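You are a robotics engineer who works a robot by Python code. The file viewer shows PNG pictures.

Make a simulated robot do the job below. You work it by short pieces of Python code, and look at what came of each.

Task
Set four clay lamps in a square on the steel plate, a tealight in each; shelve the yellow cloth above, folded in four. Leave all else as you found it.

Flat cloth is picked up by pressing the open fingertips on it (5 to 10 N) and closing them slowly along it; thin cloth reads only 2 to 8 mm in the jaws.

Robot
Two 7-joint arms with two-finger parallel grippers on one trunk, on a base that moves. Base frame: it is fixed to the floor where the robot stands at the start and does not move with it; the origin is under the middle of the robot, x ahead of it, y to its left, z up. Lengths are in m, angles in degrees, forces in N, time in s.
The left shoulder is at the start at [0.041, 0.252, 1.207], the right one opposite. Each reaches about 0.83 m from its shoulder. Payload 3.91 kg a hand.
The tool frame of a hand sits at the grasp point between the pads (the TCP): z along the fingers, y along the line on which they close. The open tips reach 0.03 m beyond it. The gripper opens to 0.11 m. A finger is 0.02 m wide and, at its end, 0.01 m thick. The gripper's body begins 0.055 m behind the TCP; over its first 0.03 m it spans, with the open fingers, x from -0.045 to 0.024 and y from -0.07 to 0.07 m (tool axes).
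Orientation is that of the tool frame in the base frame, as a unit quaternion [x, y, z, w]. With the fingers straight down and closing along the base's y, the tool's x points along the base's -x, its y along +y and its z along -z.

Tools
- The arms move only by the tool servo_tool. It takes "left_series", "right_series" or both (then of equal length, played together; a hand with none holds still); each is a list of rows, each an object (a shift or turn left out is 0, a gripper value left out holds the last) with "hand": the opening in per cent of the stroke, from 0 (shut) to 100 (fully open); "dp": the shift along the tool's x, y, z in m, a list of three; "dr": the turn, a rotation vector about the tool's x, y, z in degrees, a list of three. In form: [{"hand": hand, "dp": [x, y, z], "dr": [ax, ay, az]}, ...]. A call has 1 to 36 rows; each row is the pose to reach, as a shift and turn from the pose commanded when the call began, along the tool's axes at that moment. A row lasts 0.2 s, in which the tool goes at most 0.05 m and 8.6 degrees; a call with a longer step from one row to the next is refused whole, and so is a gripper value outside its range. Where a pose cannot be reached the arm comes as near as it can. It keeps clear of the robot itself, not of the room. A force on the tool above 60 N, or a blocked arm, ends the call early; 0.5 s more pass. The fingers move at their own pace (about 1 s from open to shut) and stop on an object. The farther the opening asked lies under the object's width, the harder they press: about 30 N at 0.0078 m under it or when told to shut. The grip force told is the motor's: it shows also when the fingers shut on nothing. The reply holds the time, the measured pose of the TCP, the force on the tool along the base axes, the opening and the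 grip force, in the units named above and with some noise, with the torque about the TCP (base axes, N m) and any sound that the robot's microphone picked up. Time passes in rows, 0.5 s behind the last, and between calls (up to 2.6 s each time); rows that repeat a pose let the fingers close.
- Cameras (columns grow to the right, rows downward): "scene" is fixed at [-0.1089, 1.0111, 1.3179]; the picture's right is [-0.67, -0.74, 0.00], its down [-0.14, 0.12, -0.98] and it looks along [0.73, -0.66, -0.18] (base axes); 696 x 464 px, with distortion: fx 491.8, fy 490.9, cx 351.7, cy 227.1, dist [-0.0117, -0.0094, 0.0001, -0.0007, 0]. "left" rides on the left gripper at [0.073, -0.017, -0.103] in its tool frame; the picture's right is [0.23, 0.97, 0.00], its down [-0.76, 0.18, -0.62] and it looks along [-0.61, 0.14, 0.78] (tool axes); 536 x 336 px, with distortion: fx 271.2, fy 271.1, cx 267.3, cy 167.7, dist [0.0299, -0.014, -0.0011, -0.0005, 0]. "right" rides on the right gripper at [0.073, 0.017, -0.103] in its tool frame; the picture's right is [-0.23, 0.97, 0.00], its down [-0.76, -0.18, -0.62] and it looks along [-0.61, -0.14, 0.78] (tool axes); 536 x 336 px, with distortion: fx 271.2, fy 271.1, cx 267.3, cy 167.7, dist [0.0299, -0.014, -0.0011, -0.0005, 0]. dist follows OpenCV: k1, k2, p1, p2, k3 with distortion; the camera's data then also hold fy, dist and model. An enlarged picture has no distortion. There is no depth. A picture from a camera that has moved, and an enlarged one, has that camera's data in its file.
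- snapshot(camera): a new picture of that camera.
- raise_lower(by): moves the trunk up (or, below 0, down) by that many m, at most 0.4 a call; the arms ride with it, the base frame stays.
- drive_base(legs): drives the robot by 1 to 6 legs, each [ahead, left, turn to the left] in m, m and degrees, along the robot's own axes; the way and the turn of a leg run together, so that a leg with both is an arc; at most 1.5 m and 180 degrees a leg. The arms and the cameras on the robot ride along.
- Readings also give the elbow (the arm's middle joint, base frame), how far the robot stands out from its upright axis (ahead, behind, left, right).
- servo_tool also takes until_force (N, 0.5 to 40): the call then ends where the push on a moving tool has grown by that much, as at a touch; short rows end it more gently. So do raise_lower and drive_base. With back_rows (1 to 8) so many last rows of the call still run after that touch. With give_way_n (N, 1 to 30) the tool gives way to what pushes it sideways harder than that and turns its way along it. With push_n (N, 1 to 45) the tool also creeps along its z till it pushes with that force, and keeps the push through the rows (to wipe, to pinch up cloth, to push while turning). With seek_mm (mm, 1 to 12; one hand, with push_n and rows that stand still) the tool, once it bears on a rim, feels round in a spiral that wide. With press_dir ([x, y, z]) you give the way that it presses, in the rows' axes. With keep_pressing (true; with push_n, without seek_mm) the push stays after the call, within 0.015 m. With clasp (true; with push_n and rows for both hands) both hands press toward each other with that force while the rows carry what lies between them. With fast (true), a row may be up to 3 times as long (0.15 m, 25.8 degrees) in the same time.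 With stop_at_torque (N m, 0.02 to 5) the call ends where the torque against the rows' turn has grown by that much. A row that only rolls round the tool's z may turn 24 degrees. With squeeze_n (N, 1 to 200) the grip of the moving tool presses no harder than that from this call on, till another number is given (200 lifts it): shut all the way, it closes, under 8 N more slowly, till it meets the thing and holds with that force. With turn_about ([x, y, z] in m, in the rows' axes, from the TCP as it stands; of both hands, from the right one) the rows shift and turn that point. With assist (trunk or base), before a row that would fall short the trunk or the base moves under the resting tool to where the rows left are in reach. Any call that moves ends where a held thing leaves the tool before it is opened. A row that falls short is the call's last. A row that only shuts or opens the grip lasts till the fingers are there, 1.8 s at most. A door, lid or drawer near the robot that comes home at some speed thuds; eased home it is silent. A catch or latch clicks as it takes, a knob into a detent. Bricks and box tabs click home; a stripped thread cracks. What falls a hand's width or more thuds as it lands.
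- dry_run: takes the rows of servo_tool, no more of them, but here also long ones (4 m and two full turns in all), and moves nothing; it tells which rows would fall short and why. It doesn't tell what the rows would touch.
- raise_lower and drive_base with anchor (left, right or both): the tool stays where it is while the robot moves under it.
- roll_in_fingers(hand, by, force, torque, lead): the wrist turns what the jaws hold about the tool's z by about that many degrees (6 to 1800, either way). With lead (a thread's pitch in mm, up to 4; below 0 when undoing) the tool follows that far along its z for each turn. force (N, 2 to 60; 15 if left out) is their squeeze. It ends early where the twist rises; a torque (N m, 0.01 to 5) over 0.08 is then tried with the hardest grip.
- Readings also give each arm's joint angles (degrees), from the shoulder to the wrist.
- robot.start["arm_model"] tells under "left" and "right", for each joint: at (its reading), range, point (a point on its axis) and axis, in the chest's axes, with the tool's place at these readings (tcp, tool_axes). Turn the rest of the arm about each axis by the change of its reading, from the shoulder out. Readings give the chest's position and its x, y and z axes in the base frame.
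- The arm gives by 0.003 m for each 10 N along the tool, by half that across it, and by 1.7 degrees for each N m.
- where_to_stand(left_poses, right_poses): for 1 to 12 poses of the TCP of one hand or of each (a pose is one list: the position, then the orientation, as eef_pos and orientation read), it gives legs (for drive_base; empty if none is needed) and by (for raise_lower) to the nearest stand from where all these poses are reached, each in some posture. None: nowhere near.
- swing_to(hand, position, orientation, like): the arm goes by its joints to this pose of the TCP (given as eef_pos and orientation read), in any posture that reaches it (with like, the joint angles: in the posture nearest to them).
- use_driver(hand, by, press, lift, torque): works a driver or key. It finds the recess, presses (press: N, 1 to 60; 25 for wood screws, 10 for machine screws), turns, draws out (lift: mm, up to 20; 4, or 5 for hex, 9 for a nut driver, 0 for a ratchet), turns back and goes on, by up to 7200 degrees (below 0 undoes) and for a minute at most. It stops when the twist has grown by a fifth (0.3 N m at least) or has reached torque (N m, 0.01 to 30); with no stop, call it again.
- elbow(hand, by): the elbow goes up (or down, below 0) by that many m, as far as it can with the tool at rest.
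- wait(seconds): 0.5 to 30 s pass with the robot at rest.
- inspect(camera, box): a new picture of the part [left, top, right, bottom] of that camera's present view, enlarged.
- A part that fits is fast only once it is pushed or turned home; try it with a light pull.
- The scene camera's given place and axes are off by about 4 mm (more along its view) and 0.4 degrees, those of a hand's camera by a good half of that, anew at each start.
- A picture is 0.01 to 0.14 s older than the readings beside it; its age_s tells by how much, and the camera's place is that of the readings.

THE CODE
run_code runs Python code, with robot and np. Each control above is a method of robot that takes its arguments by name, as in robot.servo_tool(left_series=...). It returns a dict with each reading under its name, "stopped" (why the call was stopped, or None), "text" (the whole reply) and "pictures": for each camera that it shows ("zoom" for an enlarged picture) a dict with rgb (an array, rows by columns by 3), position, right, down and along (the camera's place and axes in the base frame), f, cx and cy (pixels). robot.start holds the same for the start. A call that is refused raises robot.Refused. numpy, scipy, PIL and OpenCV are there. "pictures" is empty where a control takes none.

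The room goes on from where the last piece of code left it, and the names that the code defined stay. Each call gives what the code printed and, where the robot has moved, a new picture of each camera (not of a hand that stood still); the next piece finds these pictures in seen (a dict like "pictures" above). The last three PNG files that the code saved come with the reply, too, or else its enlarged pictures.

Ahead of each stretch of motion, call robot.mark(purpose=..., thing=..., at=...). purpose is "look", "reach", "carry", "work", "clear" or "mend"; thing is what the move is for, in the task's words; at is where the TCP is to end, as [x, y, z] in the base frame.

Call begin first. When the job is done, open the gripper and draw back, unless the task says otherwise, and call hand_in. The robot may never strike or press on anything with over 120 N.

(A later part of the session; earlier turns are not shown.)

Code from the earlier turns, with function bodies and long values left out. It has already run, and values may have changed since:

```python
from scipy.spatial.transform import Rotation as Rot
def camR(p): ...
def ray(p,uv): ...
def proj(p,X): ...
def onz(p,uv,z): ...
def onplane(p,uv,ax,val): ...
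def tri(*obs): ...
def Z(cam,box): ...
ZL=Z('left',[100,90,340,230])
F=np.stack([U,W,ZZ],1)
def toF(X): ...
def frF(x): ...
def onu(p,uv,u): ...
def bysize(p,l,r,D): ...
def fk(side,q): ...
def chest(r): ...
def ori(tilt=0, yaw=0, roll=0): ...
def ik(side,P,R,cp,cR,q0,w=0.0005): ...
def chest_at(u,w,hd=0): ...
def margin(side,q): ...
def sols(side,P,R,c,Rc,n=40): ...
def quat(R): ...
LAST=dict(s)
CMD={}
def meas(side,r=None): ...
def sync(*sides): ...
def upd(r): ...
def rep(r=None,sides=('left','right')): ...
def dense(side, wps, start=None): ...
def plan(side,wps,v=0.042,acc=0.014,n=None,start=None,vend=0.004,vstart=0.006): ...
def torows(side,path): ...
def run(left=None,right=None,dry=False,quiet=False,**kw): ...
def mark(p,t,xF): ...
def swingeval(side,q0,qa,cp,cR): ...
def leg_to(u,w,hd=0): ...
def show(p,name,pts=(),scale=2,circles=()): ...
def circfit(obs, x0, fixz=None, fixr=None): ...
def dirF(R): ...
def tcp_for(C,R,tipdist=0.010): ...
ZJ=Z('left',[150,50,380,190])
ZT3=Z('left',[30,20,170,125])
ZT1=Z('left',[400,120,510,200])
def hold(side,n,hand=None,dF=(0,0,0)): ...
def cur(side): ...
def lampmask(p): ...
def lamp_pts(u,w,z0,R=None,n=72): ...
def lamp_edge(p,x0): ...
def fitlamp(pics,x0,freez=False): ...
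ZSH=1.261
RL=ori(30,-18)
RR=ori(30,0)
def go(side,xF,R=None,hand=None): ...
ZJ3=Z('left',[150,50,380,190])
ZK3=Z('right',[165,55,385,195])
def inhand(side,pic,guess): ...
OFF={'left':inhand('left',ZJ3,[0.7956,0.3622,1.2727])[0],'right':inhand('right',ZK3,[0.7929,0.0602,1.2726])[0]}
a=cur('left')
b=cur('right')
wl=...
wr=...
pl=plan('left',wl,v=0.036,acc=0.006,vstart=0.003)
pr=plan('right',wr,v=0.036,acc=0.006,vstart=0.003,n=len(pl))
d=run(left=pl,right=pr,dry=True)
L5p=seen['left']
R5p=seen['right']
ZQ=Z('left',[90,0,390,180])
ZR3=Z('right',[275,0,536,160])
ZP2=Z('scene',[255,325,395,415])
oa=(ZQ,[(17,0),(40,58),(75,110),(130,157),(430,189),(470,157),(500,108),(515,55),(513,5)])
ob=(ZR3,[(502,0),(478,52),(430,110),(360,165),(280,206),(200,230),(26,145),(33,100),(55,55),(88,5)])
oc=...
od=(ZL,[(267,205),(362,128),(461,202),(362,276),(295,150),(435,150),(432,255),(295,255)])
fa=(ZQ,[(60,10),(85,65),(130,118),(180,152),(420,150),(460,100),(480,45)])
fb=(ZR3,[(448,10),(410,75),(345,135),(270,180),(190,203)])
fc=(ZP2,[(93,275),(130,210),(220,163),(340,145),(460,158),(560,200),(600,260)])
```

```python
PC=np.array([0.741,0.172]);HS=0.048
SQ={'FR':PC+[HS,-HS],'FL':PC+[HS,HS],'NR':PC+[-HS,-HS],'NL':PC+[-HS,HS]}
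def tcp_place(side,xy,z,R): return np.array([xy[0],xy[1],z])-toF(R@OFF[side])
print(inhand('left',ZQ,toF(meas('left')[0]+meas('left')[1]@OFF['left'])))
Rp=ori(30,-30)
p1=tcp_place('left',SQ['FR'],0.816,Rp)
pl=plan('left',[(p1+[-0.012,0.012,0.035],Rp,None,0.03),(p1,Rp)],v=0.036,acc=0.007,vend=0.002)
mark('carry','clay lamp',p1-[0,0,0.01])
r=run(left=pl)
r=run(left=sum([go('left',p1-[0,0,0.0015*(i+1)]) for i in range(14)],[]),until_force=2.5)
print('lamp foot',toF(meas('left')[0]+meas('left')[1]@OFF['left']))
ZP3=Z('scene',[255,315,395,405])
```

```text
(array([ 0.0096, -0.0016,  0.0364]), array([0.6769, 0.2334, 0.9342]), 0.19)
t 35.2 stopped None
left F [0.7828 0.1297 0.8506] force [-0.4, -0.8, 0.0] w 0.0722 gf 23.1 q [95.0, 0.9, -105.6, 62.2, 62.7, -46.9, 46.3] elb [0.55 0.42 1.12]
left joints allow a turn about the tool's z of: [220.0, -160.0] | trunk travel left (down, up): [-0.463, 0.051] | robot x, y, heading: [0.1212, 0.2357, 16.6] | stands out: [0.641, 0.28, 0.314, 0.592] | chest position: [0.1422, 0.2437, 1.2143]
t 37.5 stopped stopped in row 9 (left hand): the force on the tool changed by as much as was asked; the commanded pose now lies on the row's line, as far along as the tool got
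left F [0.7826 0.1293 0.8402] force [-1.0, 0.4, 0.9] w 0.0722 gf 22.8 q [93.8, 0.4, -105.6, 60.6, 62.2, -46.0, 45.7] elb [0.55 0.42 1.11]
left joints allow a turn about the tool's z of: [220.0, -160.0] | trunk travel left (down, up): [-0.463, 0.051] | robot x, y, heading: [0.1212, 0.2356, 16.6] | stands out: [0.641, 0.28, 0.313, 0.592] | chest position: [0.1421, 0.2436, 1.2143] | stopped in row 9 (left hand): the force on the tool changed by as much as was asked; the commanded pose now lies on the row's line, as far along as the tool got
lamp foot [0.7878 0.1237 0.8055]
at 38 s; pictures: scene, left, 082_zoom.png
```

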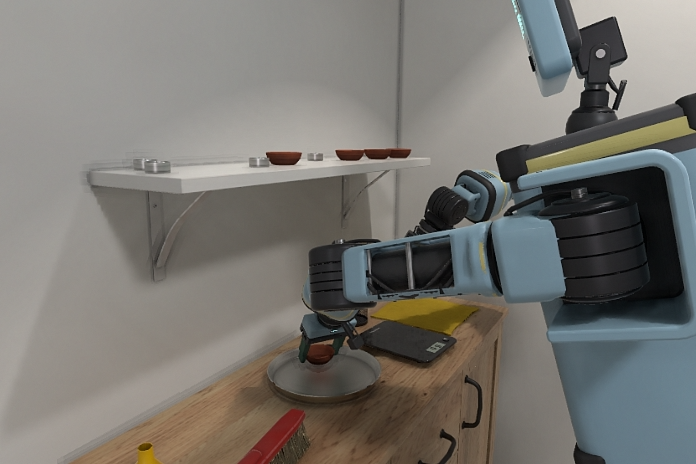

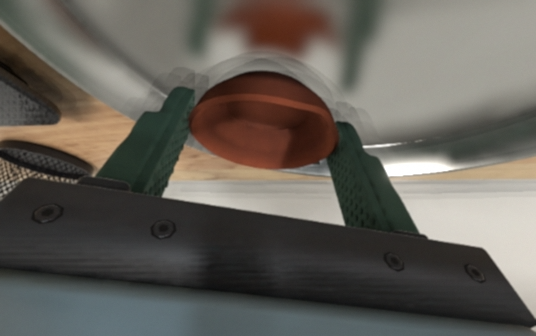

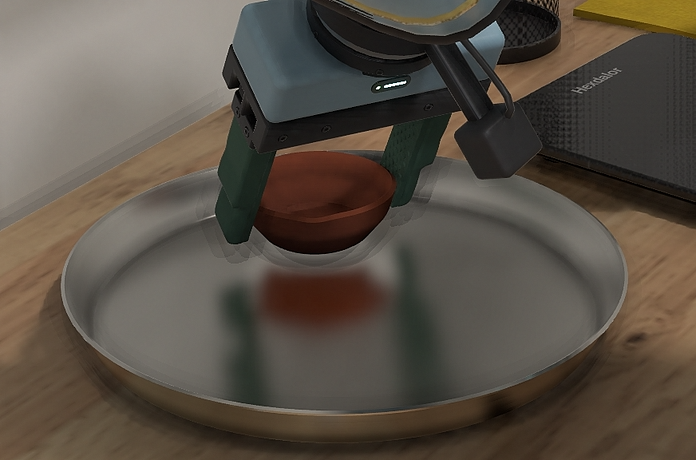

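```python
def run(left=None,right=None,dry=False,quiet=False,**kw):
    paths={k:list(v) for k,v in (('left',left),('right',right)) if v}
    N=max(len(v) for v in paths.values())
    for v in paths.values(): v+= [(v[-1][0],v[-1][1],None)]*(N-len(v))
    if dry:
        st=max(1,int(np.ceil(N/36)))
        r=robot.dry_run(**{k+'_series':torows(k,v[::-1][::st][::-1]) for k,v in paths.items()});print('dry',N,r['text']);return 'every row' in r['text']
    nch=int(np.ceil(N/36));cut=np.linspace(0,N,nch+1).astype(int)
    for a,b in zip(cut[:-1],cut[1:]):
        r=upd(robot.servo_tool(**{k+'_series':torows(k,v[a:b]) for k,v in paths.items()},**kw))
        for k,v in paths.items():
            P,R,_=v[b-1];Pm,Rm=meas(k);e=Rot.from_matrix(Rm@R.T).as_rotvec()
            CMD[k]=(Pm,Rot.from_rotvec(0.4*e).as_matrix()@R if np.linalg.norm(e)<0.025 else Rm)
        if r['stopped']: break
    if not quiet: rep(r,list(paths))
    return r
def rep(r=None,sides=('left','right')):
    r=r or LAST
    print('t',r.get('time_s'),'stopped',r.get('stopped'))
    for sd in sides:
        print(sd,'F',toF(r[sd+'_eef_pos']),'force',r[sd+'_force'],'w',r[sd+'_gripper_width'],'gf',r[sd+'_grip_force'],'q',r[sd+'_joint angles'],'elb',toF(r[sd+'_elbow']).round(2))
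    ex=[l for l in r['text'].split('\n') if not l.startswith(('left_','right_','time_s','chest','left joints','right joints','trunk','robot x','stands','stopped'))]
    if ex: print(' | '.join(ex))
def end(path): return (path[-1][0],path[-1][1])
def sethand(path,h): return [(P,R,h) for P,R,_ in path]
def nohand(path): return sethand(path,None)
def mindist(pl,pr):
    N=max(len(pl),len(pr));pl=pl+[pl[-1]]*(N-len(pl));pr=pr+[pr[-1]]*(N-len(pr))
    loc=np.array([[0,y,z] for y in (-0.055,0,0.055) for z in (0.02,-0.03,-0.07)]+[[0,0,-0.13],[0,0,-0.19],[0.073,0,-0.103]])
    return [round(float(np.linalg.norm((a[0]+loc@a[1].T)[:,None]-(b[0]+loc@b[1].T)[None],axis=2).min()),2) for a,b in zip(pl,pr)]
DZ=1.2965-0.8402
a=cur('left');Rp=CMD['left'][1]
RL2=ori(30,-12)
gL=tcp_for([0.825,0.198,ZSH+0.0232],RL2,0.0165)
pl=hold('left',2,78)
pl+=sethand(plan('left',[(a+[-0.012,0.007,0.04],Rp,None,0.02),([0.64,0.33,0.98],ori(30,-20),None,0.07),([0.635,0.32,1.345],ori(30,-10),None,0.07),(gL+[-0.04,0.01,0.035],RL2)],v=0.044,acc=0.012),80)
Rq=ori(30,30)
p2=tcp_place('right',SQ['FL'],0.82,Rq);p2[2]=1.2969-DZ+0.010
pr=hold('right',9)+plan('right',[(p2+[-0.025,-0.03,0.045],Rq,None,0.04),(p2,Rq)],v=0.036,acc=0.007,vend=0.002)
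print(len(pl),len(pr),mindist(pl,pr))
if run(left=pl,right=pr,dry=True):
    mark('carry','clay lamp',p2);r=run(left=pl,right=pr)
```

```text
24 24 [0.14, 0.14, 0.13, 0.12, 0.12, 0.13, 0.16, 0.18, 0.21, 0.22, 0.22, 0.22, 0.21, 0.22, 0.24, 0.24, 0.26, 0.28, 0.28, 0.28, 0.29, 0.3, 0.3, 0.31]
dry 24 every row is in reach
t 43.0 stopped None
left F [0.78   0.2073 1.3312] force [-0.1, 0.6, 0.5] w 0.0875 gf 0.1 q [138.9, 6.4, -86.9, 59.2, 92.7, -88.9, 42.6] elb [0.51 0.45 1.38]
right F [0.7811 0.2103 0.8516] force [0.9, -0.2, -0.1] w 0.0704 gf 23.1 q [94.7, 9.3, -103.5, 70.7, 59.8, -47.9, 46.0] elb [ 0.55 -0.08  1.12]
at 43 s; pictures: scene, right, left
```

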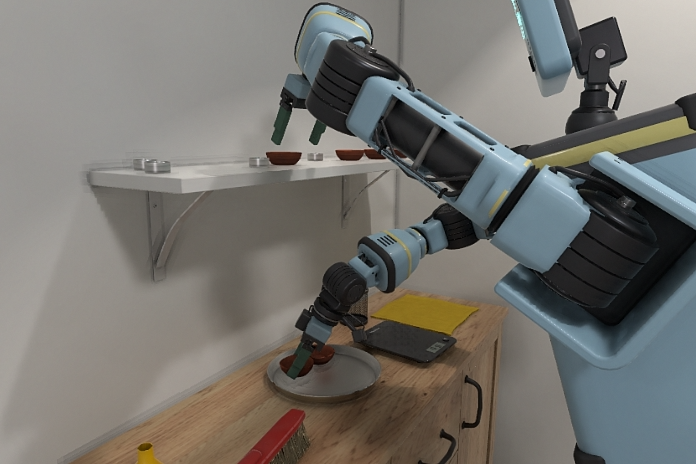

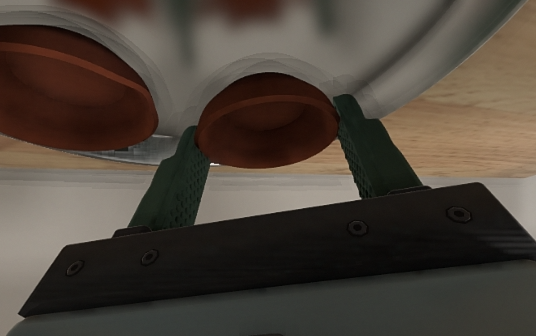

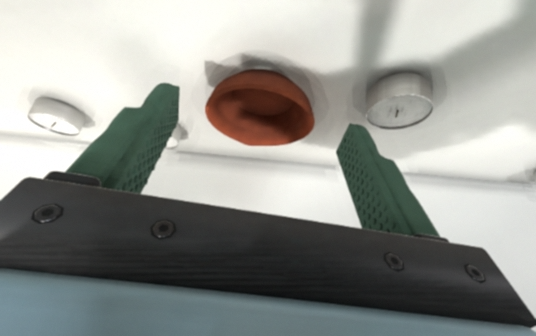

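```python
ZPL=0.8055
Za=Z('right',[0,10,200,160]);Zb=Z('left',[185,55,335,160]);Zc=Z('right',[165,55,385,195])
print('FR lamp',fitlamp([Za],[0.788,0.124,ZPL],True),fitlamp([Za],[0.788,0.124,ZPL]))
print('L2',fitlamp([Zb],[0.825,0.198,ZSH],True),fitlamp([Zb],[0.825,0.198,ZSH]))
print('right inhand',inhand('right',Zc,toF(meas('right')[0]+meas('right')[1]@OFF['right'])),OFF)
Zd=Z('left',[350,60,450,140])
```

```text
FR lamp (array([0.7935, 0.1261, 0.8044]), 0.12) (array([0.7921, 0.1263]), 0.49)
L2 (array([0.8229, 0.1967, 1.2623]), 0.27) (array([0.8244, 0.1965]), 0.27)
right inhand (array([0.0104, 0.0013, 0.0363]), array([0.7881, 0.2159, 0.8149]), 0.3) {'left': array([ 0.0109, -0.0022,  0.0337]), 'right': array([0.0106, 0.0009, 0.0353])}
at 43 s; pictures: 088_zoom.png, 089_zoom.png, 090_zoom.png
```

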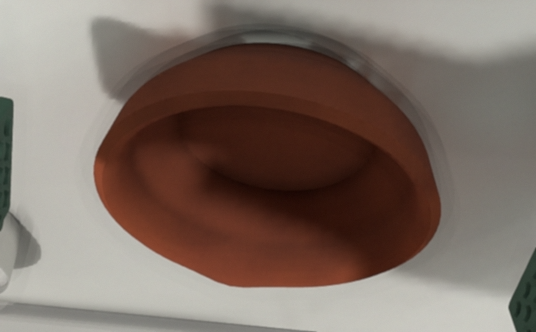

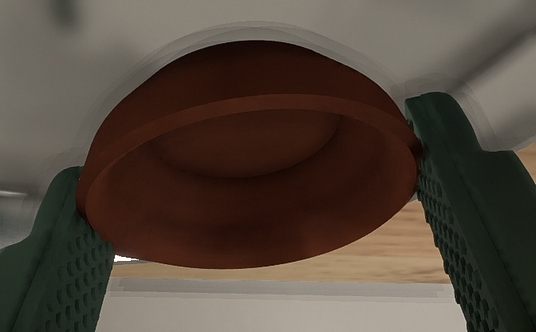

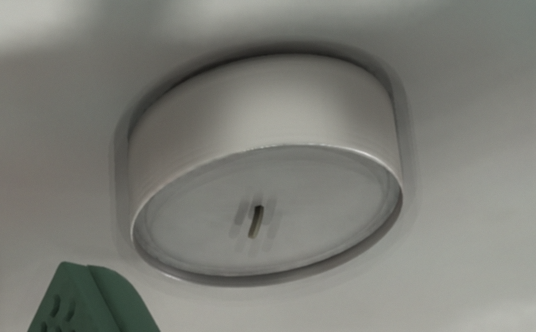

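```python
SQ={'FR':np.array([0.792,0.126]),'FL':np.array([0.792,0.222]),'NR':np.array([0.696,0.126]),'NL':np.array([0.696,0.222])}
gL=tcp_for([0.8235,0.1966,ZSH+0.0232],RL2,0.0165)
b=cur('right');p3=b+[0.0039,0.0061,0];p3[2]=1.2969-DZ
pl=plan('left',[(gL+[-0.008,0.002,0.014],RL2,None,0.02),(gL,RL2)],v=0.02,acc=0.006,vend=0.002)
pr=plan('right',[(p3+[0,0,0.004],None,None,0.003),(p3,)],v=0.004,acc=0.002,vend=0.001,vstart=0.002,n=len(pl))
print(len(pl),len(pr))
mark('reach','clay lamp',gL)
r=run(left=pl,right=pr)
Zb2=Z('left',[150,50,380,190]);x,e=fitlamp([Zb2],[0.8235,0.1966,ZSH],True);print(x,e,'want tcp',tcp_for(x+[0,0,0.0232],RL2,0.0165))
Zc2=Z('right',[165,55,385,195]);print(inhand('right',Zc2,toF(meas('right')[0]+meas('right')[1]@OFF['right'])))
```

```text
6 6
t 44.7 stopped None
left F [0.8165 0.2011 1.2962] force [-0.7, 0.1, -0.1] w 0.0875 gf 0.0 q [134.2, 2.8, -87.7, 51.7, 90.0, -84.7, 38.2] elb [0.52 0.43 1.35]
right F [0.7849 0.2174 0.8418] force [-0.4, 0.6, 0.9] w 0.0704 gf 23.9 q [94.0, 7.1, -104.8, 66.8, 60.7, -46.1, 45.2] elb [ 0.55 -0.07  1.12]
[0.8219 0.1974 1.2613] 0.31 want tcp [0.8153 0.1988 1.2962]
(array([ 0.01  , -0.0003,  0.0393]), array([0.7944, 0.2225, 0.8027]), 0.55)
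at 45 s; pictures: scene, right, left, 092_zoom.png, 093_zoom.png
```

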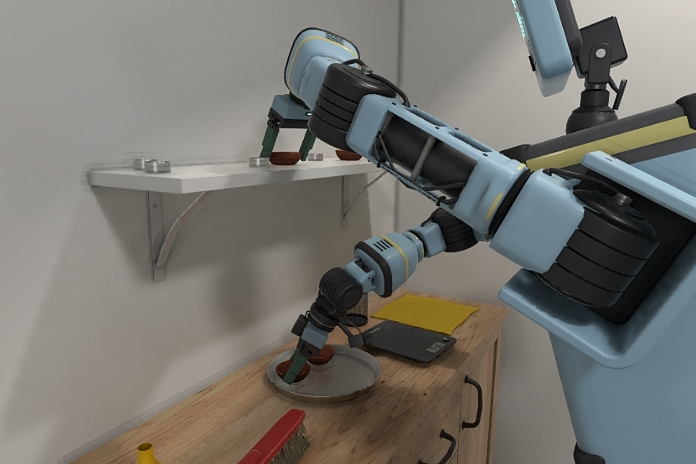

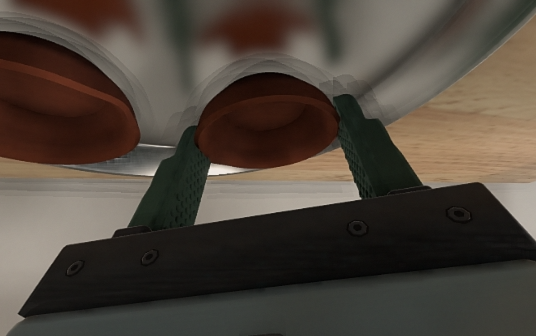

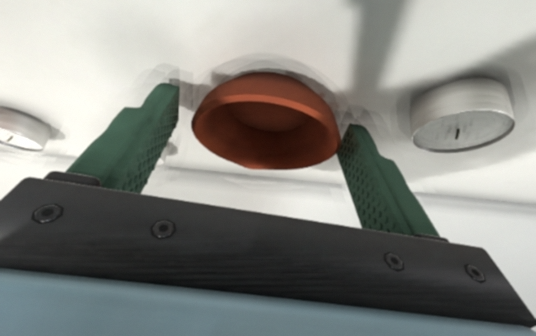

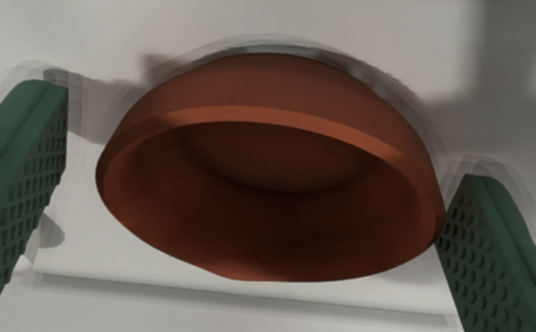

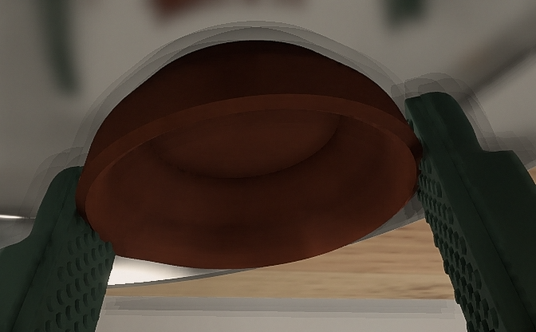

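```python
mark('reach','clay lamp',cur('left'))
r=run(left=hold('left',3,0,(-0.001,0,0)),right=hold('right',1,None,(0,0,-0.001))+hold('right',2,76,(0,0,-0.001)),squeeze_n=25)
Zb3=Z('left',[150,50,380,190]);o=inhand('left',Zb3,[0.822,0.197,ZSH]);print(o)
GZL=cur('left')[2]
```

```text
t 45.6 stopped None
left F [0.815  0.1994 1.2957] force [0.5, 0.0, -0.2] w 0.0726 gf 23.6 q [134.2, 2.9, -87.7, 52.1, 89.9, -84.8, 38.4] elb [0.52 0.43 1.35]
right F [0.7839 0.217  0.8377] force [-0.1, -0.4, 0.3] w 0.0834 gf 0.1 q [93.8, 7.2, -104.8, 66.9, 60.4, -45.9, 45.4] elb [ 0.55 -0.07  1.11]
(array([ 0.01  , -0.0021,  0.0338]), array([0.8227, 0.1954, 1.2614]), 0.27)
at 46 s; pictures: scene, right, left, 096_zoom.png
```

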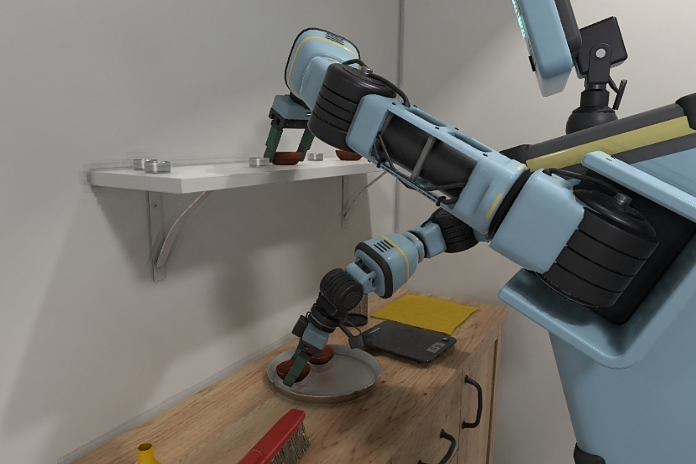

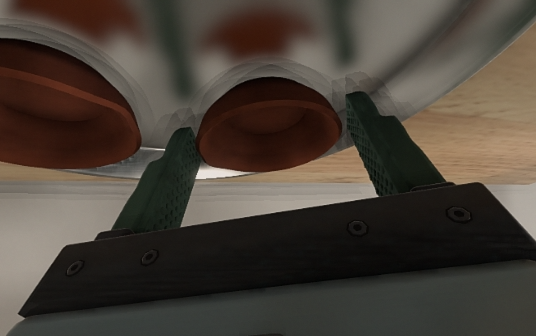

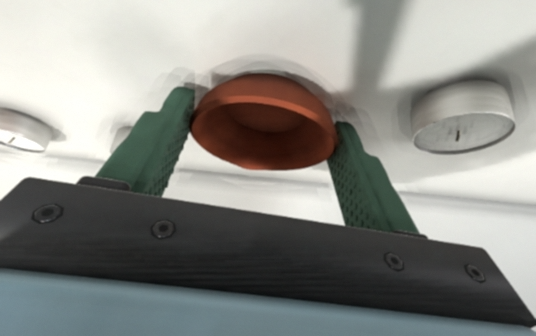

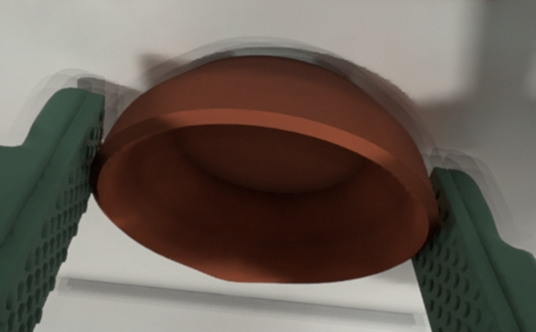

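```python
OFF['left']=o[0]
a=cur('left');b=cur('right')
Rp=ori(30,-30);Rq=CMD['right'][1]
p2=tcp_place('left',SQ['NL'],0.82,Rp);p2[2]=GZL-DZ+0.010
pl=plan('left',[(a+[-0.002,0,0.02],RL2,None,0.012),([0.635,0.29,1.32],RL2,None,0.05),([0.635,0.30,1.02],ori(30,-25),None,0.08),(p2+[-0.008,0.01,0.045],Rp,None,0.03),(p2,Rp)],v=0.038,acc=0.006,vstart=0.003,vend=0.002)
RR2=ori(30,0)
gR=tcp_for([0.826,-0.062,ZSH+0.0232],RR2,0.0165)
pr=sethand(plan('right',[(b+[-0.008,-0.005,0.045],Rq,None,0.02),([0.64,0.0,0.98],ori(30,15),None,0.07),([0.635,-0.04,1.345],ori(30,0),None,0.07),(gR+[-0.04,0.0,0.035],RR2)],v=0.044,acc=0.012),80)
pr[:3]=nohand(pr[:3])
print(len(pl),len(pr),mindist(pl,pr))
if run(left=pl,right=pr,dry=True):
    mark('carry','clay lamp',p2);r=run(left=pl,right=pr)
    Ze=Z('right',[185,55,345,170]);print('L4',fitlamp([Ze],[0.826,-0.062,ZSH],True),fitlamp([Ze],[0.826,-0.062,ZSH]))
    Zf=Z('left',[150,50,380,190]);print('left foot',toF(meas('left')[0]+meas('left')[1]@OFF['left']))
```

```text
26 22 [0.29, 0.28, 0.27, 0.26, 0.26, 0.26, 0.28, 0.29, 0.27, 0.23, 0.21, 0.2, 0.21, 0.24, 0.28, 0.33, 0.37, 0.39, 0.41, 0.42, 0.43, 0.44, 0.44, 0.45, 0.45, 0.45]
dry 26 every row is in reach
t 51.1 stopped None
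left F [0.6891 0.2281 0.8506] force [0.7, 0.4, -0.4] w 0.0726 gf 23.7 q [96.8, 23.3, -109.2, 99.4, 45.6, -52.5, 65.6] elb [0.53 0.55 1.13]
right F [ 0.7794 -0.0622  1.3319] force [0.3, 0.1, 0.1] w 0.0884 gf 0.1 q [138.5, 36.6, -86.3, 75.9, 89.0, -93.7, 39.1] elb [ 0.47 -0.23  1.35]
L4 (array([ 0.8278, -0.0628,  1.263 ]), 0.29) (array([ 0.8304, -0.063 ]), 0.52)
left foot [0.695  0.2222 0.8163]
at 51 s; pictures: scene, right, left, 100_zoom.png, 101_zoom.png
```

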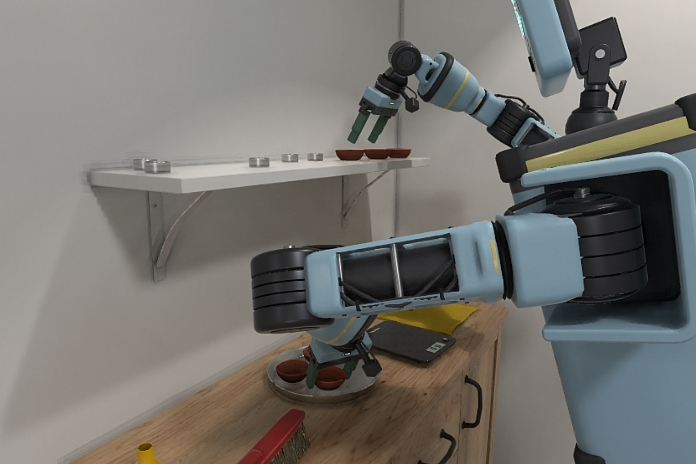

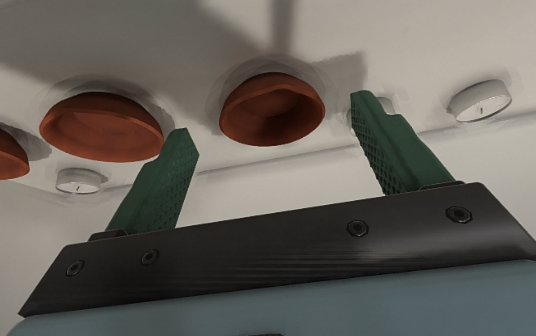

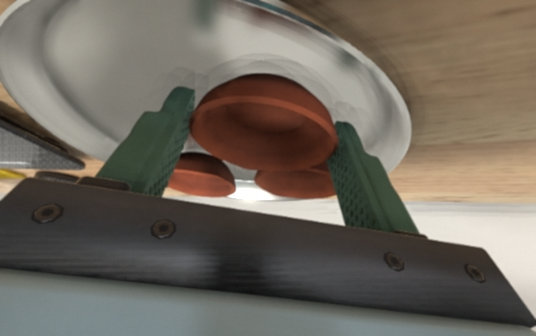

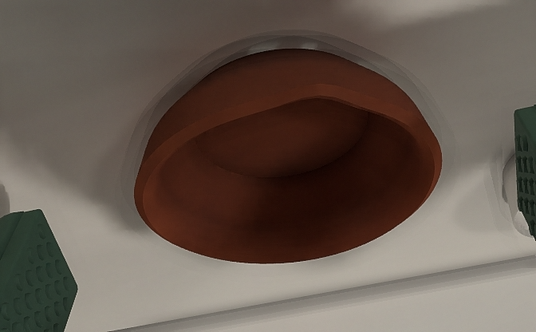

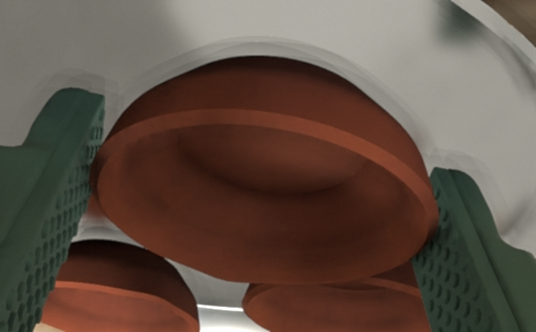

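```python
gR=tcp_for([0.828,-0.0635,ZSH+0.0232],RR2,0.0165)
a=cur('left');p3=a+[-0.003,-0.002,0];p3[2]=GZL-DZ+0.0005
pr=plan('right',[(gR+[-0.008,0.0,0.014],RR2,None,0.02),(gR,RR2)],v=0.02,acc=0.006,vend=0.002)
pl=plan('left',[(p3+[0,0,0.004],None,None,0.003),(p3,)],v=0.004,acc=0.002,vend=0.001,vstart=0.002,n=len(pr))
pl+=[(pl[-1][0],pl[-1][1],h) for h in (None,77,77,77)];pr+=[(pr[-1][0],pr[-1][1],h) for h in (None,0,0,0)]
mark('reach','clay lamp',gR)
r=run(left=pl,right=pr,squeeze_n=25)
Zg=Z('right',[165,55,385,195]);o=inhand('right',Zg,[0.828,-0.063,ZSH]);print(o)
GZR=cur('right')[2]
Zh=Z('left',[150,50,380,190]);print('NL',fitlamp([Zh],[0.692,0.22,ZPL],True))
```

```text
t 54.0 stopped None
left F [0.6861 0.226  0.8403] force [-1.1, -0.1, 0.4] w 0.0844 gf 0.0 q [95.5, 22.8, -109.3, 98.9, 44.0, -52.4, 66.3] elb [0.53 0.55 1.13]
right F [ 0.823  -0.064   1.2954] force [0.3, -0.4, 0.4] w 0.0711 gf 23.9 q [134.8, 33.6, -88.9, 69.2, 87.3, -88.0, 35.5] elb [ 0.49 -0.22  1.34]
(array([0.012 , 0.0018, 0.032 ]), array([ 0.8287, -0.0623,  1.2617]), 0.18)
NL (array([0.6885, 0.2212, 0.8095]), 1.22)
at 54 s; pictures: scene, right, left, 104_zoom.png, 105_zoom.png
```

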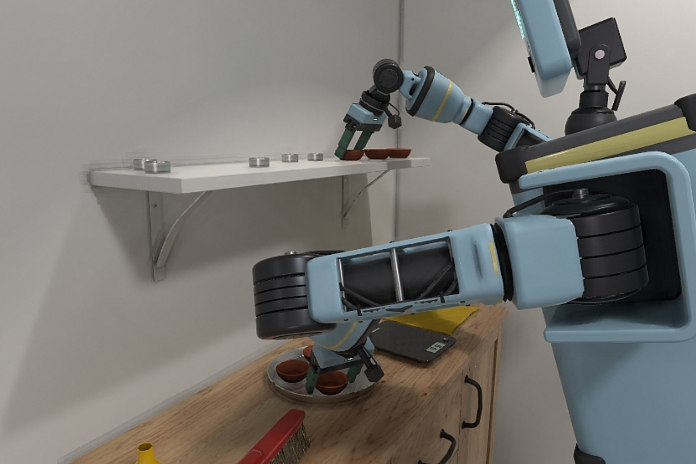

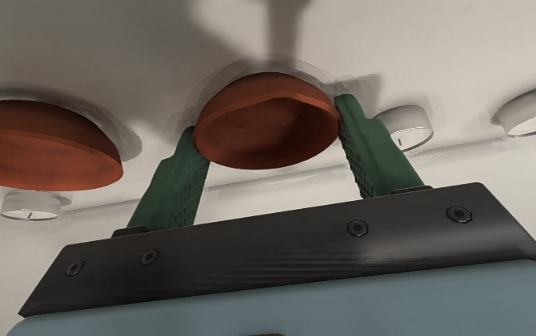

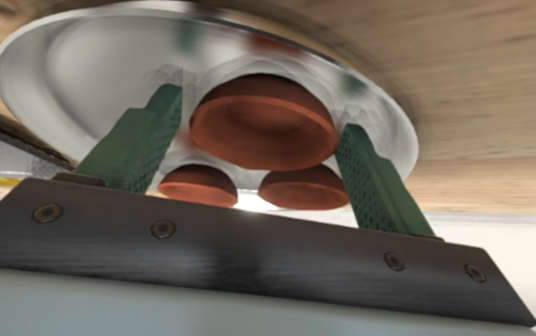

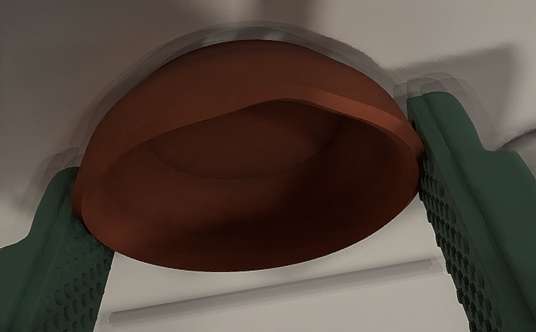

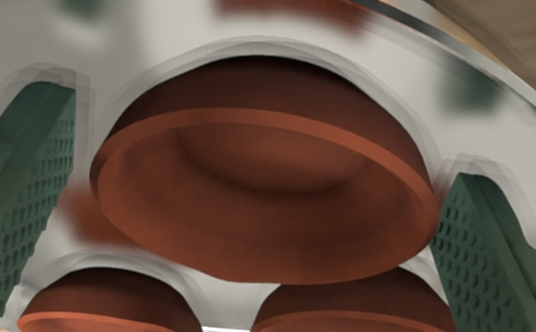

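```python
OFF['right']=o[0]
print('inner floor',circfit([(ZJ,[(199,135),(220,160),(260,178.5),(300,183.5),(340,176),(367,157),(376,146)])],[0.8125,0.374,1.268,0.02],fixz=1.266),circfit([(ZJ,[(199,135),(220,160),(260,178.5),(300,183.5),(340,176),(367,157),(376,146)])],[0.8125,0.374,1.268,0.02],fixz=1.268))
print('inner floor2',[circfit([(Zc,[(152,140),(180,167),(230,178),(285,168),(325,145),(340,120)])],[0.788,0.216,0.82,0.02],fixz=z) for z in (0.819,0.821,0.823)])
print('inner rim',circfit([(ZJ,[(119,172),(135,143),(180,119),(240,114),(310,121),(370,142),(420,170)])],[0.8125,0.374,1.287,0.033],fixz=1.2868))
oT3b=(ZT3,[(96,152),(110,131),(160,128),(230,143),(300,177),(350,222),(290,285),(220,263),(150,224),(108,185)])
oT3c=(Zd,[(131,237),(160,190),(230,154),(300,144),(365,153),(404,195),(380,240),(320,272),(250,286),(175,279)])
print('T3',circfit([oT3b,oT3c],[0.82,0.29,1.278,0.019]),circfit([oT3c],[0.82,0.29,1.278,0.019],fixr=0.019),circfit([oT3b],[0.82,0.29,1.278,0.019],fixr=0.019))
oT1=(ZT1,[(110,233),(140,206),(200,188),(270,181),(340,183),(385,198),(394,213),(360,244),(290,263),(220,268),(150,261)])
print('T1',circfit([oT1],[0.826,0.485,1.278,0.019],fixr=0.019))
Zi=Z('right',[370,90,450,160])
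```

```text
inner floor (array([0.814 , 0.3745, 1.266 , 0.0213]), 0.0002024358589247605) (array([0.811 , 0.374 , 1.268 , 0.0209]), 0.00020105535159134163)
inner floor2 [(array([0.7895, 0.2175, 0.819 , 0.022 ]), 8.362585551492064e-05), (array([0.7868, 0.2163, 0.821 , 0.0215]), 8.16878288993007e-05), (array([0.7841, 0.2152, 0.823 , 0.021 ]), 7.954087364632923e-05)]
inner rim (array([0.8122, 0.374 , 1.2868, 0.0348]), 0.0003092679223936724)
T3 (array([0.8136, 0.2854, 1.2776, 0.0189]), 0.00022893877942885708) (array([0.8137, 0.2854, 1.2776, 0.019 ]), 0.000139236463304149) (array([0.816 , 0.2837, 1.276 , 0.019 ]), 0.00024244292180791737)
T1 (array([0.8317, 0.4993, 1.2773, 0.019 ]), 0.00010820207105759022)
at 54 s; pictures: 107_zoom.png
```

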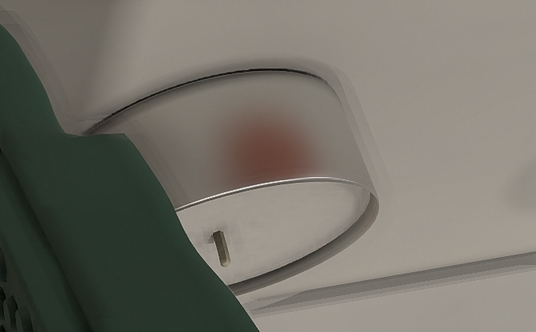

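```python
def tcp_tea(xy,R,ztop,over=0.0105,ahead=0.004):
    # TCP such that the finger's lowest (rear) corner is `over` below the tealight's top and `ahead` behind its axis
    Rf=F.T@R;fwd=-Rf[:,0].copy();fwd[2]=0;fwd/=np.linalg.norm(fwd)
    corner=np.array([xy[0],xy[1],ztop-over])-ahead*fwd
    return corner-Rf@np.array([0.01,0,0.03])
a=cur('left');b=cur('right')
Rq=ori(30,30);RT=ori(18,-10)
p2=tcp_place('right',SQ['NR'],0.82,Rq);p2[2]=GZR-DZ+0.010
pr=plan('right',[(b+[-0.002,0,0.02],RR2,None,0.012),([0.635,-0.03,1.32],RR2,None,0.05),([0.635,0.02,1.02],ori(30,25),None,0.08),(p2+[-0.008,-0.01,0.045],Rq,None,0.03),(p2,Rq)],v=0.038,acc=0.006,vstart=0.003,vend=0.002)
gL=tcp_tea([0.8137,0.2854],RT,1.2776,ahead=0.007)
pl=plan('left',[(a+[-0.008,0.005,0.045],CMD['left'][1],77,0.02),([0.64,0.32,0.98],ori(30,-20),70,0.07),([0.64,0.32,1.345],ori(25,-10),55,0.07),(gL+[-0.025,0.004,0.03],RT,55)],v=0.044,acc=0.012)
pl[:3]=nohand(pl[:3])
print(len(pl),len(pr),mindist(pl,pr))
if run(left=pl,right=pr,dry=True):
    mark('carry','clay lamp',p2);r=run(left=pl,right=pr)
    Ze=Z('left',[200,50,330,150])
    print('right foot',toF(meas('right')[0]+meas('right')[1]@OFF['right']))
    Zf=Z('right',[0,0,400,250])
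```

```text
19 26 [0.45, 0.45, 0.44, 0.43, 0.41, 0.38, 0.34, 0.29, 0.25, 0.23, 0.22, 0.23, 0.25, 0.28, 0.31, 0.33, 0.34, 0.35, 0.35, 0.35, 0.35, 0.36, 0.36, 0.37, 0.37, 0.38]
dry 26 every row is in reach
t 59.7 stopped None
left F [0.7804 0.291  1.3273] force [0.7, 0.1, 0.2] w 0.0605 gf 0.1 q [138.4, 11.6, -87.5, 53.4, 99.2, -99.0, 33.3] elb [0.51 0.48 1.37]
right F [0.6917 0.1248 0.8507] force [0.4, -0.5, -1.1] w 0.0711 gf 23.7 q [93.9, 29.5, -105.5, 101.9, 44.8, -52.9, 60.6] elb [ 0.52 -0.2   1.12]
right foot [0.6956 0.1293 0.817 ]
at 60 s; pictures: scene, right, left, 110_zoom.png, 111_zoom.png
```

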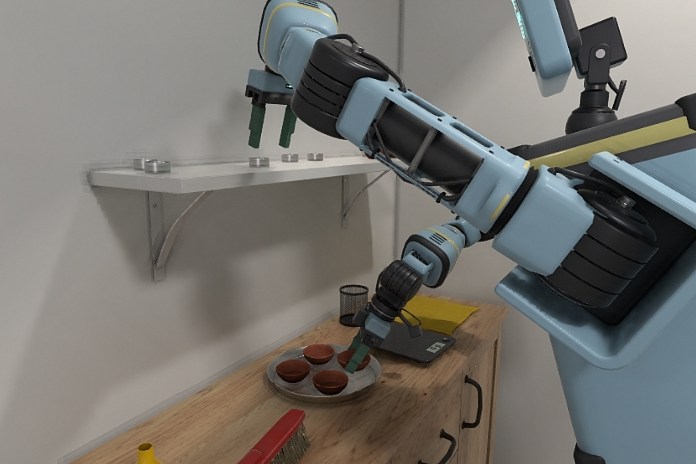

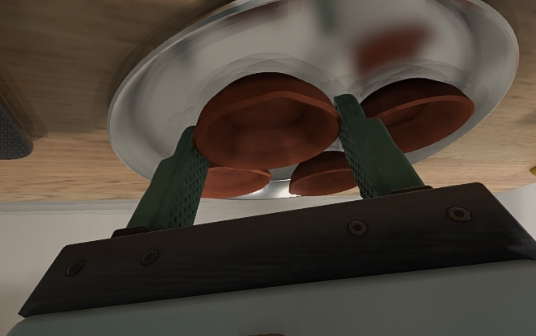

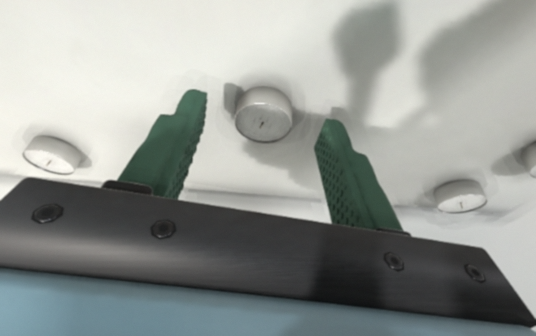

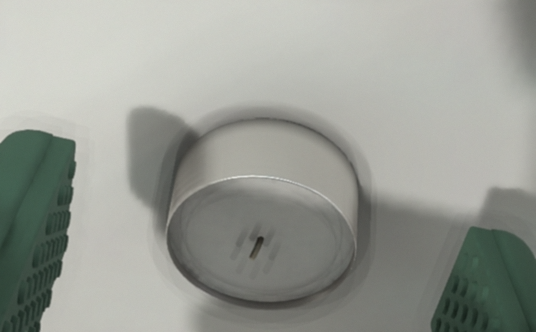

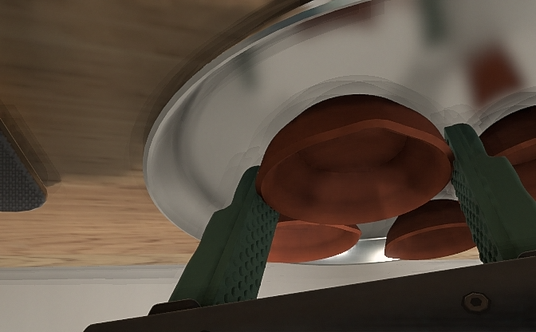

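```python
Zg=Z('right',[345,60,495,165])
print('NL by right cam',fitlamp([Zg],[0.696,0.222,ZPL],True),fitlamp([Zg],[0.696,0.222,ZPL]))
oT=(Ze,[(166,238),(180,203),(215,181),(255,176),(305,184),(342,210),(357,245),(345,277),(310,301),(265,308),(215,299),(180,272)])
print('T3',circfit([oT],[0.8137,0.2854,1.2776,0.019],fixr=0.019),circfit([oT,oT3c],[0.8137,0.2854,1.2776,0.019]))
Zs=Z('scene',[255,325,395,415])
show(Zs,'a.png',scale=1,circles=[(*SQ[k],ZPL+0.0232,0.0365) for k in SQ])
```

```text
NL by right cam (array([0.707 , 0.2392, 0.7972]), 1.64) (array([0.7006, 0.2248]), 2.8)
T3 (array([0.8115, 0.2846, 1.2796, 0.019 ]), 0.00018178705450371948) (array([0.8122, 0.2845, 1.2788, 0.019 ]), 0.00021309061447933757)
at 60 s; pictures: a.png
```

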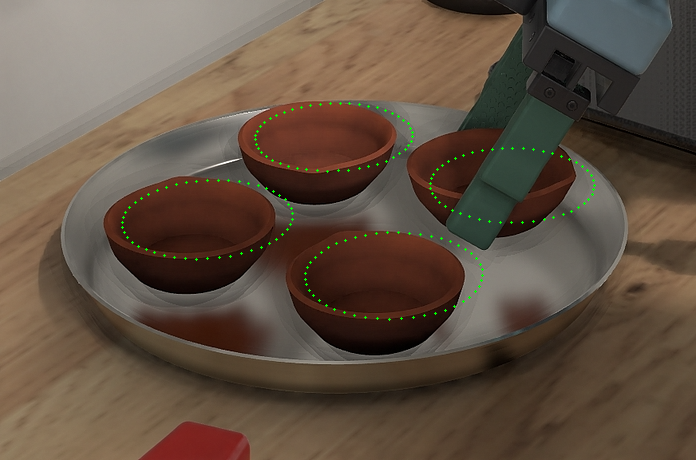

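```python
ZT=1.278
gL=tcp_tea([0.8128,0.2864],RT,ZT,over=0.0115,ahead=0.007)
b=cur('right');p3=b+[0.0005,-0.003,0];p3[2]=GZR-DZ+0.0005
pl=plan('left',[(gL+[-0.005,0.0,0.014],RT,None,0.02),(gL,RT)],v=0.02,acc=0.006,vend=0.002)
pr=plan('right',[(p3+[0,0,0.004],None,None,0.003),(p3,)],v=0.004,acc=0.002,vend=0.001,vstart=0.002,n=len(pl))
pl+=[(pl[-1][0],pl[-1][1],h) for h in (None,0,0,0)];pr+=[(pr[-1][0],pr[-1][1],h) for h in (None,76,76,76)]
mark('reach','tealight',gL)
r=run(left=pl,right=pr,squeeze_n=22);print('want',gL)
GZL=cur('left')[2]
Zt0=Z('left',[190,50,340,160])
a=cur('left')
mark('carry','tealight',a+[0,0,0.008])
r=run(left=sum([go('left',a+[0,0,z]) for z in (0.002,0.005,0.008)],[]))
Zt1=Z('left',[190,50,340,160]);Zs=Z('scene',[215,115,315,181])
```

```text
t 62.4 stopped None
left F [0.8078 0.2874 1.2977] force [-0.5, 0.0, -0.7] w 0.0367 gf 20.5 q [134.7, 8.9, -88.2, 47.7, 96.9, -96.2, 29.8] elb [0.52 0.47 1.36]
right F [0.6918 0.1213 0.8377] force [0.7, 1.1, -0.2] w 0.0835 gf 0.0 q [93.0, 29.3, -106.7, 100.6, 43.6, -51.1, 61.0] elb [ 0.52 -0.2   1.12]
want [0.8061 0.2876 1.2981]
t 63.3 stopped None
left F [0.8061 0.2876 1.3071] force [-1.5, 0.5, -0.5] w 0.0367 gf 19.7 q [135.3, 8.1, -87.8, 46.0, 96.9, -97.0, 29.0] elb [0.52 0.46 1.36]
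at 63 s; pictures: scene, right, left, 116_zoom.png, 118_zoom.png, 119_zoom.png
```

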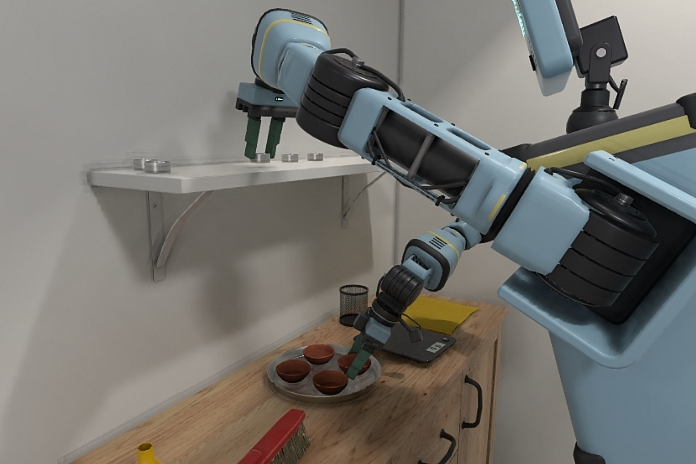

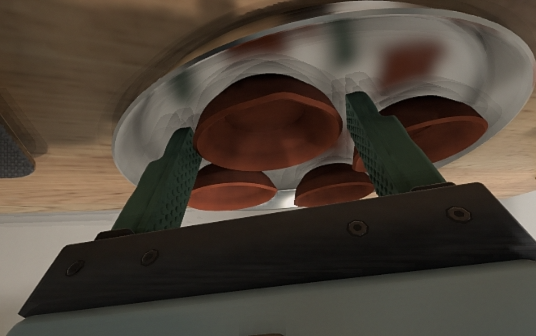

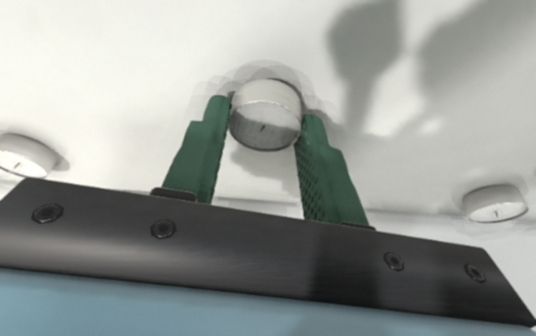

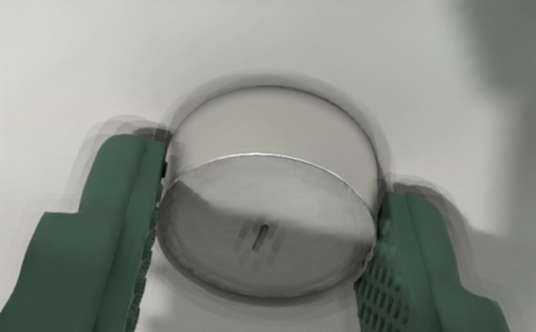

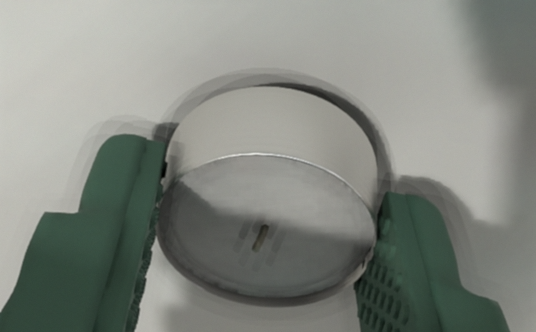

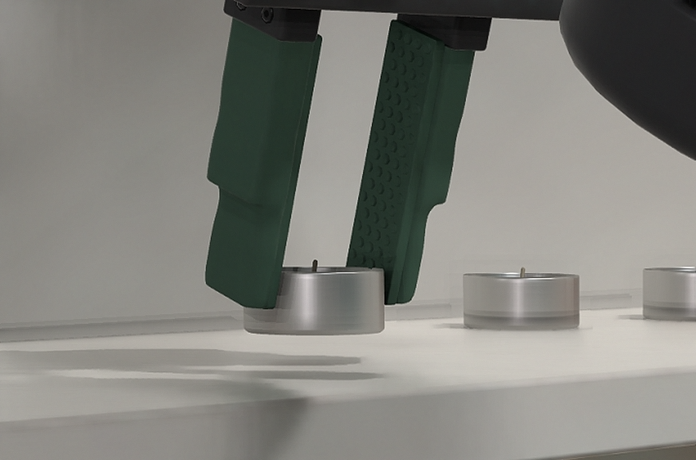

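```python
oT=(Zt1,[(159,215),(175,182),(215,159),(260,153),(310,161),(350,187),(374,228),(360,272),(325,297),(280,306),(220,294),(180,265)])
x,e=circfit([oT],[0.812,0.286,1.287,0.019],fixr=0.019);print(x,e)
P,R=meas('left');TO={'left':R.T@(frF(x[:3])-P)};print(TO,toF(R@TO['left']))
def tcp_t(side,xy,R): return (np.array([xy[0],xy[1],0])-toF(R@TO[side]))[:2]
a=cur('left');b=cur('right')
Rp=ori(18,-15);HT={'left':GZL-1.2613}
p2=np.r_[tcp_t('left',[0.788,0.220],Rp),0.845+HT['left']]
pl=plan('left',[(a+[-0.01,0,0.012],RT,None,0.012),([0.655,0.30,1.32],ori(22,-10),None,0.05),([0.655,0.29,1.02],ori(22,-15),None,0.08),(p2+[-0.02,0.01,0.03],Rp,None,0.03),(p2,Rp)],v=0.04,acc=0.007,vstart=0.003,vend=0.002)
RU=ori(28,0)
gR=tcp_tea([0.875,0.0155],RU,ZT,over=0.012,ahead=0.0055)
pr=plan('right',[(b+[-0.008,-0.005,0.045],CMD['right'][1],76,0.02),([0.64,0.02,0.98],ori(30,15),70,0.07),([0.64,0.0,1.345],ori(30,0),55,0.07),(gR+[-0.03,0.0,0.03],RU,55)],v=0.044,acc=0.012)
pr[:3]=nohand(pr[:3])
print(len(pl),len(pr),mindist(pl,pr))
if run(left=pl,right=pr,dry=True) and run(right=plan('right',[(gR+[-0.2,0,0.03],RU),(gR,RU)]),dry=True):
    mark('carry','tealight',p2);r=run(left=pl,right=pr)
    Ze=Z('right',[205,55,335,150])
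    Zf=Z('left',[150,20,380,190])
```

```text
[0.8142 0.2838 1.284  0.019 ] 0.000273857149296532
{'left': array([-0.0011, -0.0023,  0.0247])} [ 0.0081 -0.0039 -0.0231]
23 21 [0.37, 0.36, 0.35, 0.33, 0.32, 0.3, 0.25, 0.21, 0.18, 0.17, 0.18, 0.2, 0.24, 0.27, 0.29, 0.29, 0.3, 0.3, 0.31, 0.32, 0.32, 0.32, 0.32]
dry 23 every row is in reach
dry 20 every row is in reach
t 68.2 stopped None
left F [0.7814 0.2253 0.8809] force [-0.4, 0.3, 0.1] w 0.0367 gf 19.9 q [100.4, 10.9, -104.1, 69.9, 73.3, -60.8, 50.8] elb [0.55 0.48 1.15]
right F [0.833  0.016  1.3304] force [-0.9, 0.0, 0.0] w 0.0608 gf 0.1 q [135.5, 18.8, -85.3, 54.3, 86.6, -92.9, 35.4] elb [ 0.52 -0.14  1.36]
at 68 s; pictures: scene, right, left, 124_zoom.png, 125_zoom.png
```

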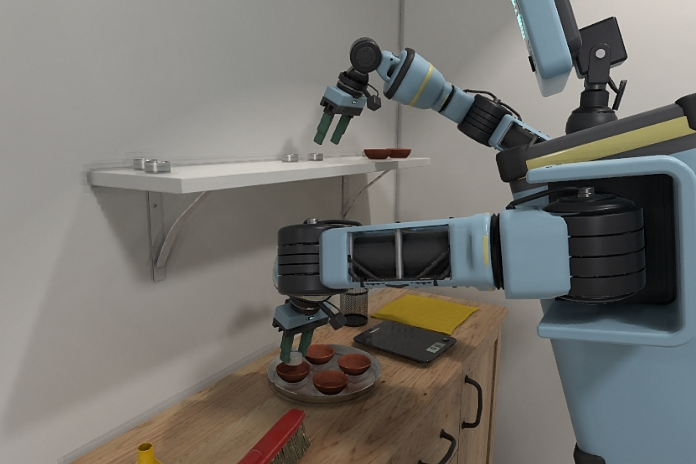

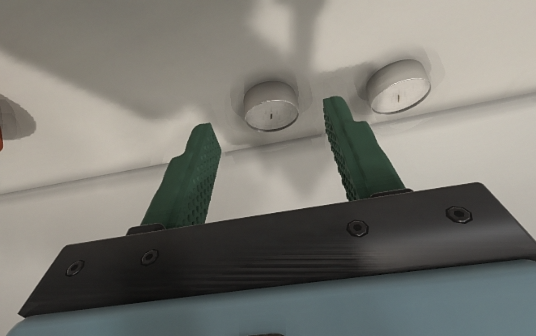

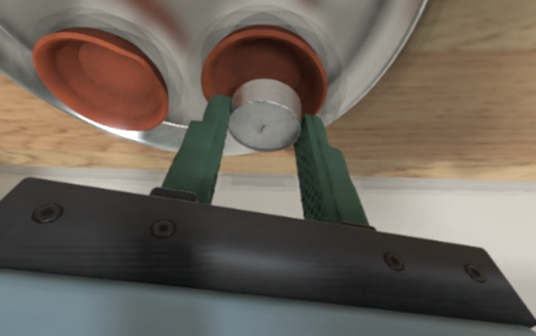

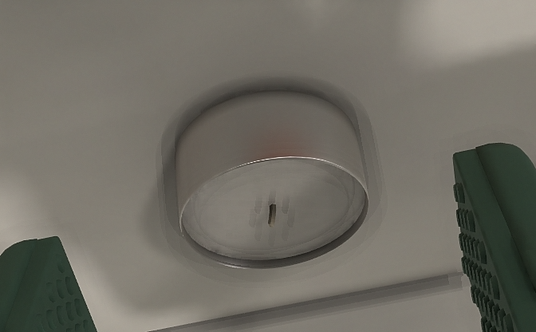

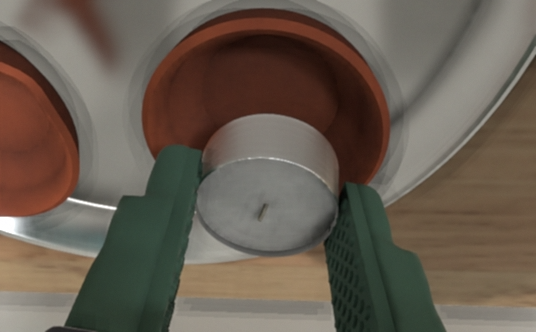

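```python
P,R=meas('left');zt_=toF(P)[2]-(GZL-ZT)
oT=(Zf,[(197,200),(207,176),(235,160),(268,157),(303,165),(330,188),(338,210),(325,238),(298,254),(268,257),(232,248),(207,228)])
xt,e=circfit([oT],[0.79,0.22,zt_,0.019],fixz=zt_);print('tea',xt,e,circfit([oT],[0.79,0.22,zt_,0.019],fixr=0.019))
oL=(Zf,[(142,115),(154,72),(192,33),(250,18),(310,26),(358,64),(384,115),(388,150),(378,178),(150,150)])
xl,e=circfit([oL],[0.79,0.22,ZPL+0.0232,0.0365],fixz=ZPL+0.0232);print('lamp',xl,e,circfit([oL],[0.79,0.22,ZPL+0.0232,0.0365],fixr=0.0365))
print('FR',fitlamp([seen['left']],[0.788,0.124,ZPL]))
oC=(Ze,[(180,222),(192,192),(230,167),(285,157),(330,162),(360,181),(369,202),(355,233),(315,259),(260,269),(215,262),(188,243)])
print('Tc',circfit([oC],[0.875,0.0155,ZT,0.019],fixz=ZT),circfit([oC],[0.875,0.0155,ZT,0.019],fixr=0.019))
show(Zf,'a.png',circles=[tuple(xl),tuple(xt),(xl[0],xl[1],ZPL+0.0055,0.0215)])
Zb_=Z('right',[350,45,450,125])
```

```text
tea [0.7861 0.222  0.8612 0.0191] 0.00027889970633922245 (array([0.7854, 0.2221, 0.8618, 0.019 ]), 0.00027709920188543057)
lamp [0.7894 0.2188 0.8287 0.0377] 0.0008045562796967739 (array([0.7858, 0.2193, 0.8329, 0.0365]), 0.0007784923828602544)
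FR (array([0.7886, 0.12  ]), 0.75)
Tc (array([0.8779, 0.0162, 1.278 , 0.0189]), 0.00014725063314419658) (array([0.879 , 0.0161, 1.2773, 0.019 ]), 0.00014828630118284106)
at 68 s; pictures: a.png
```

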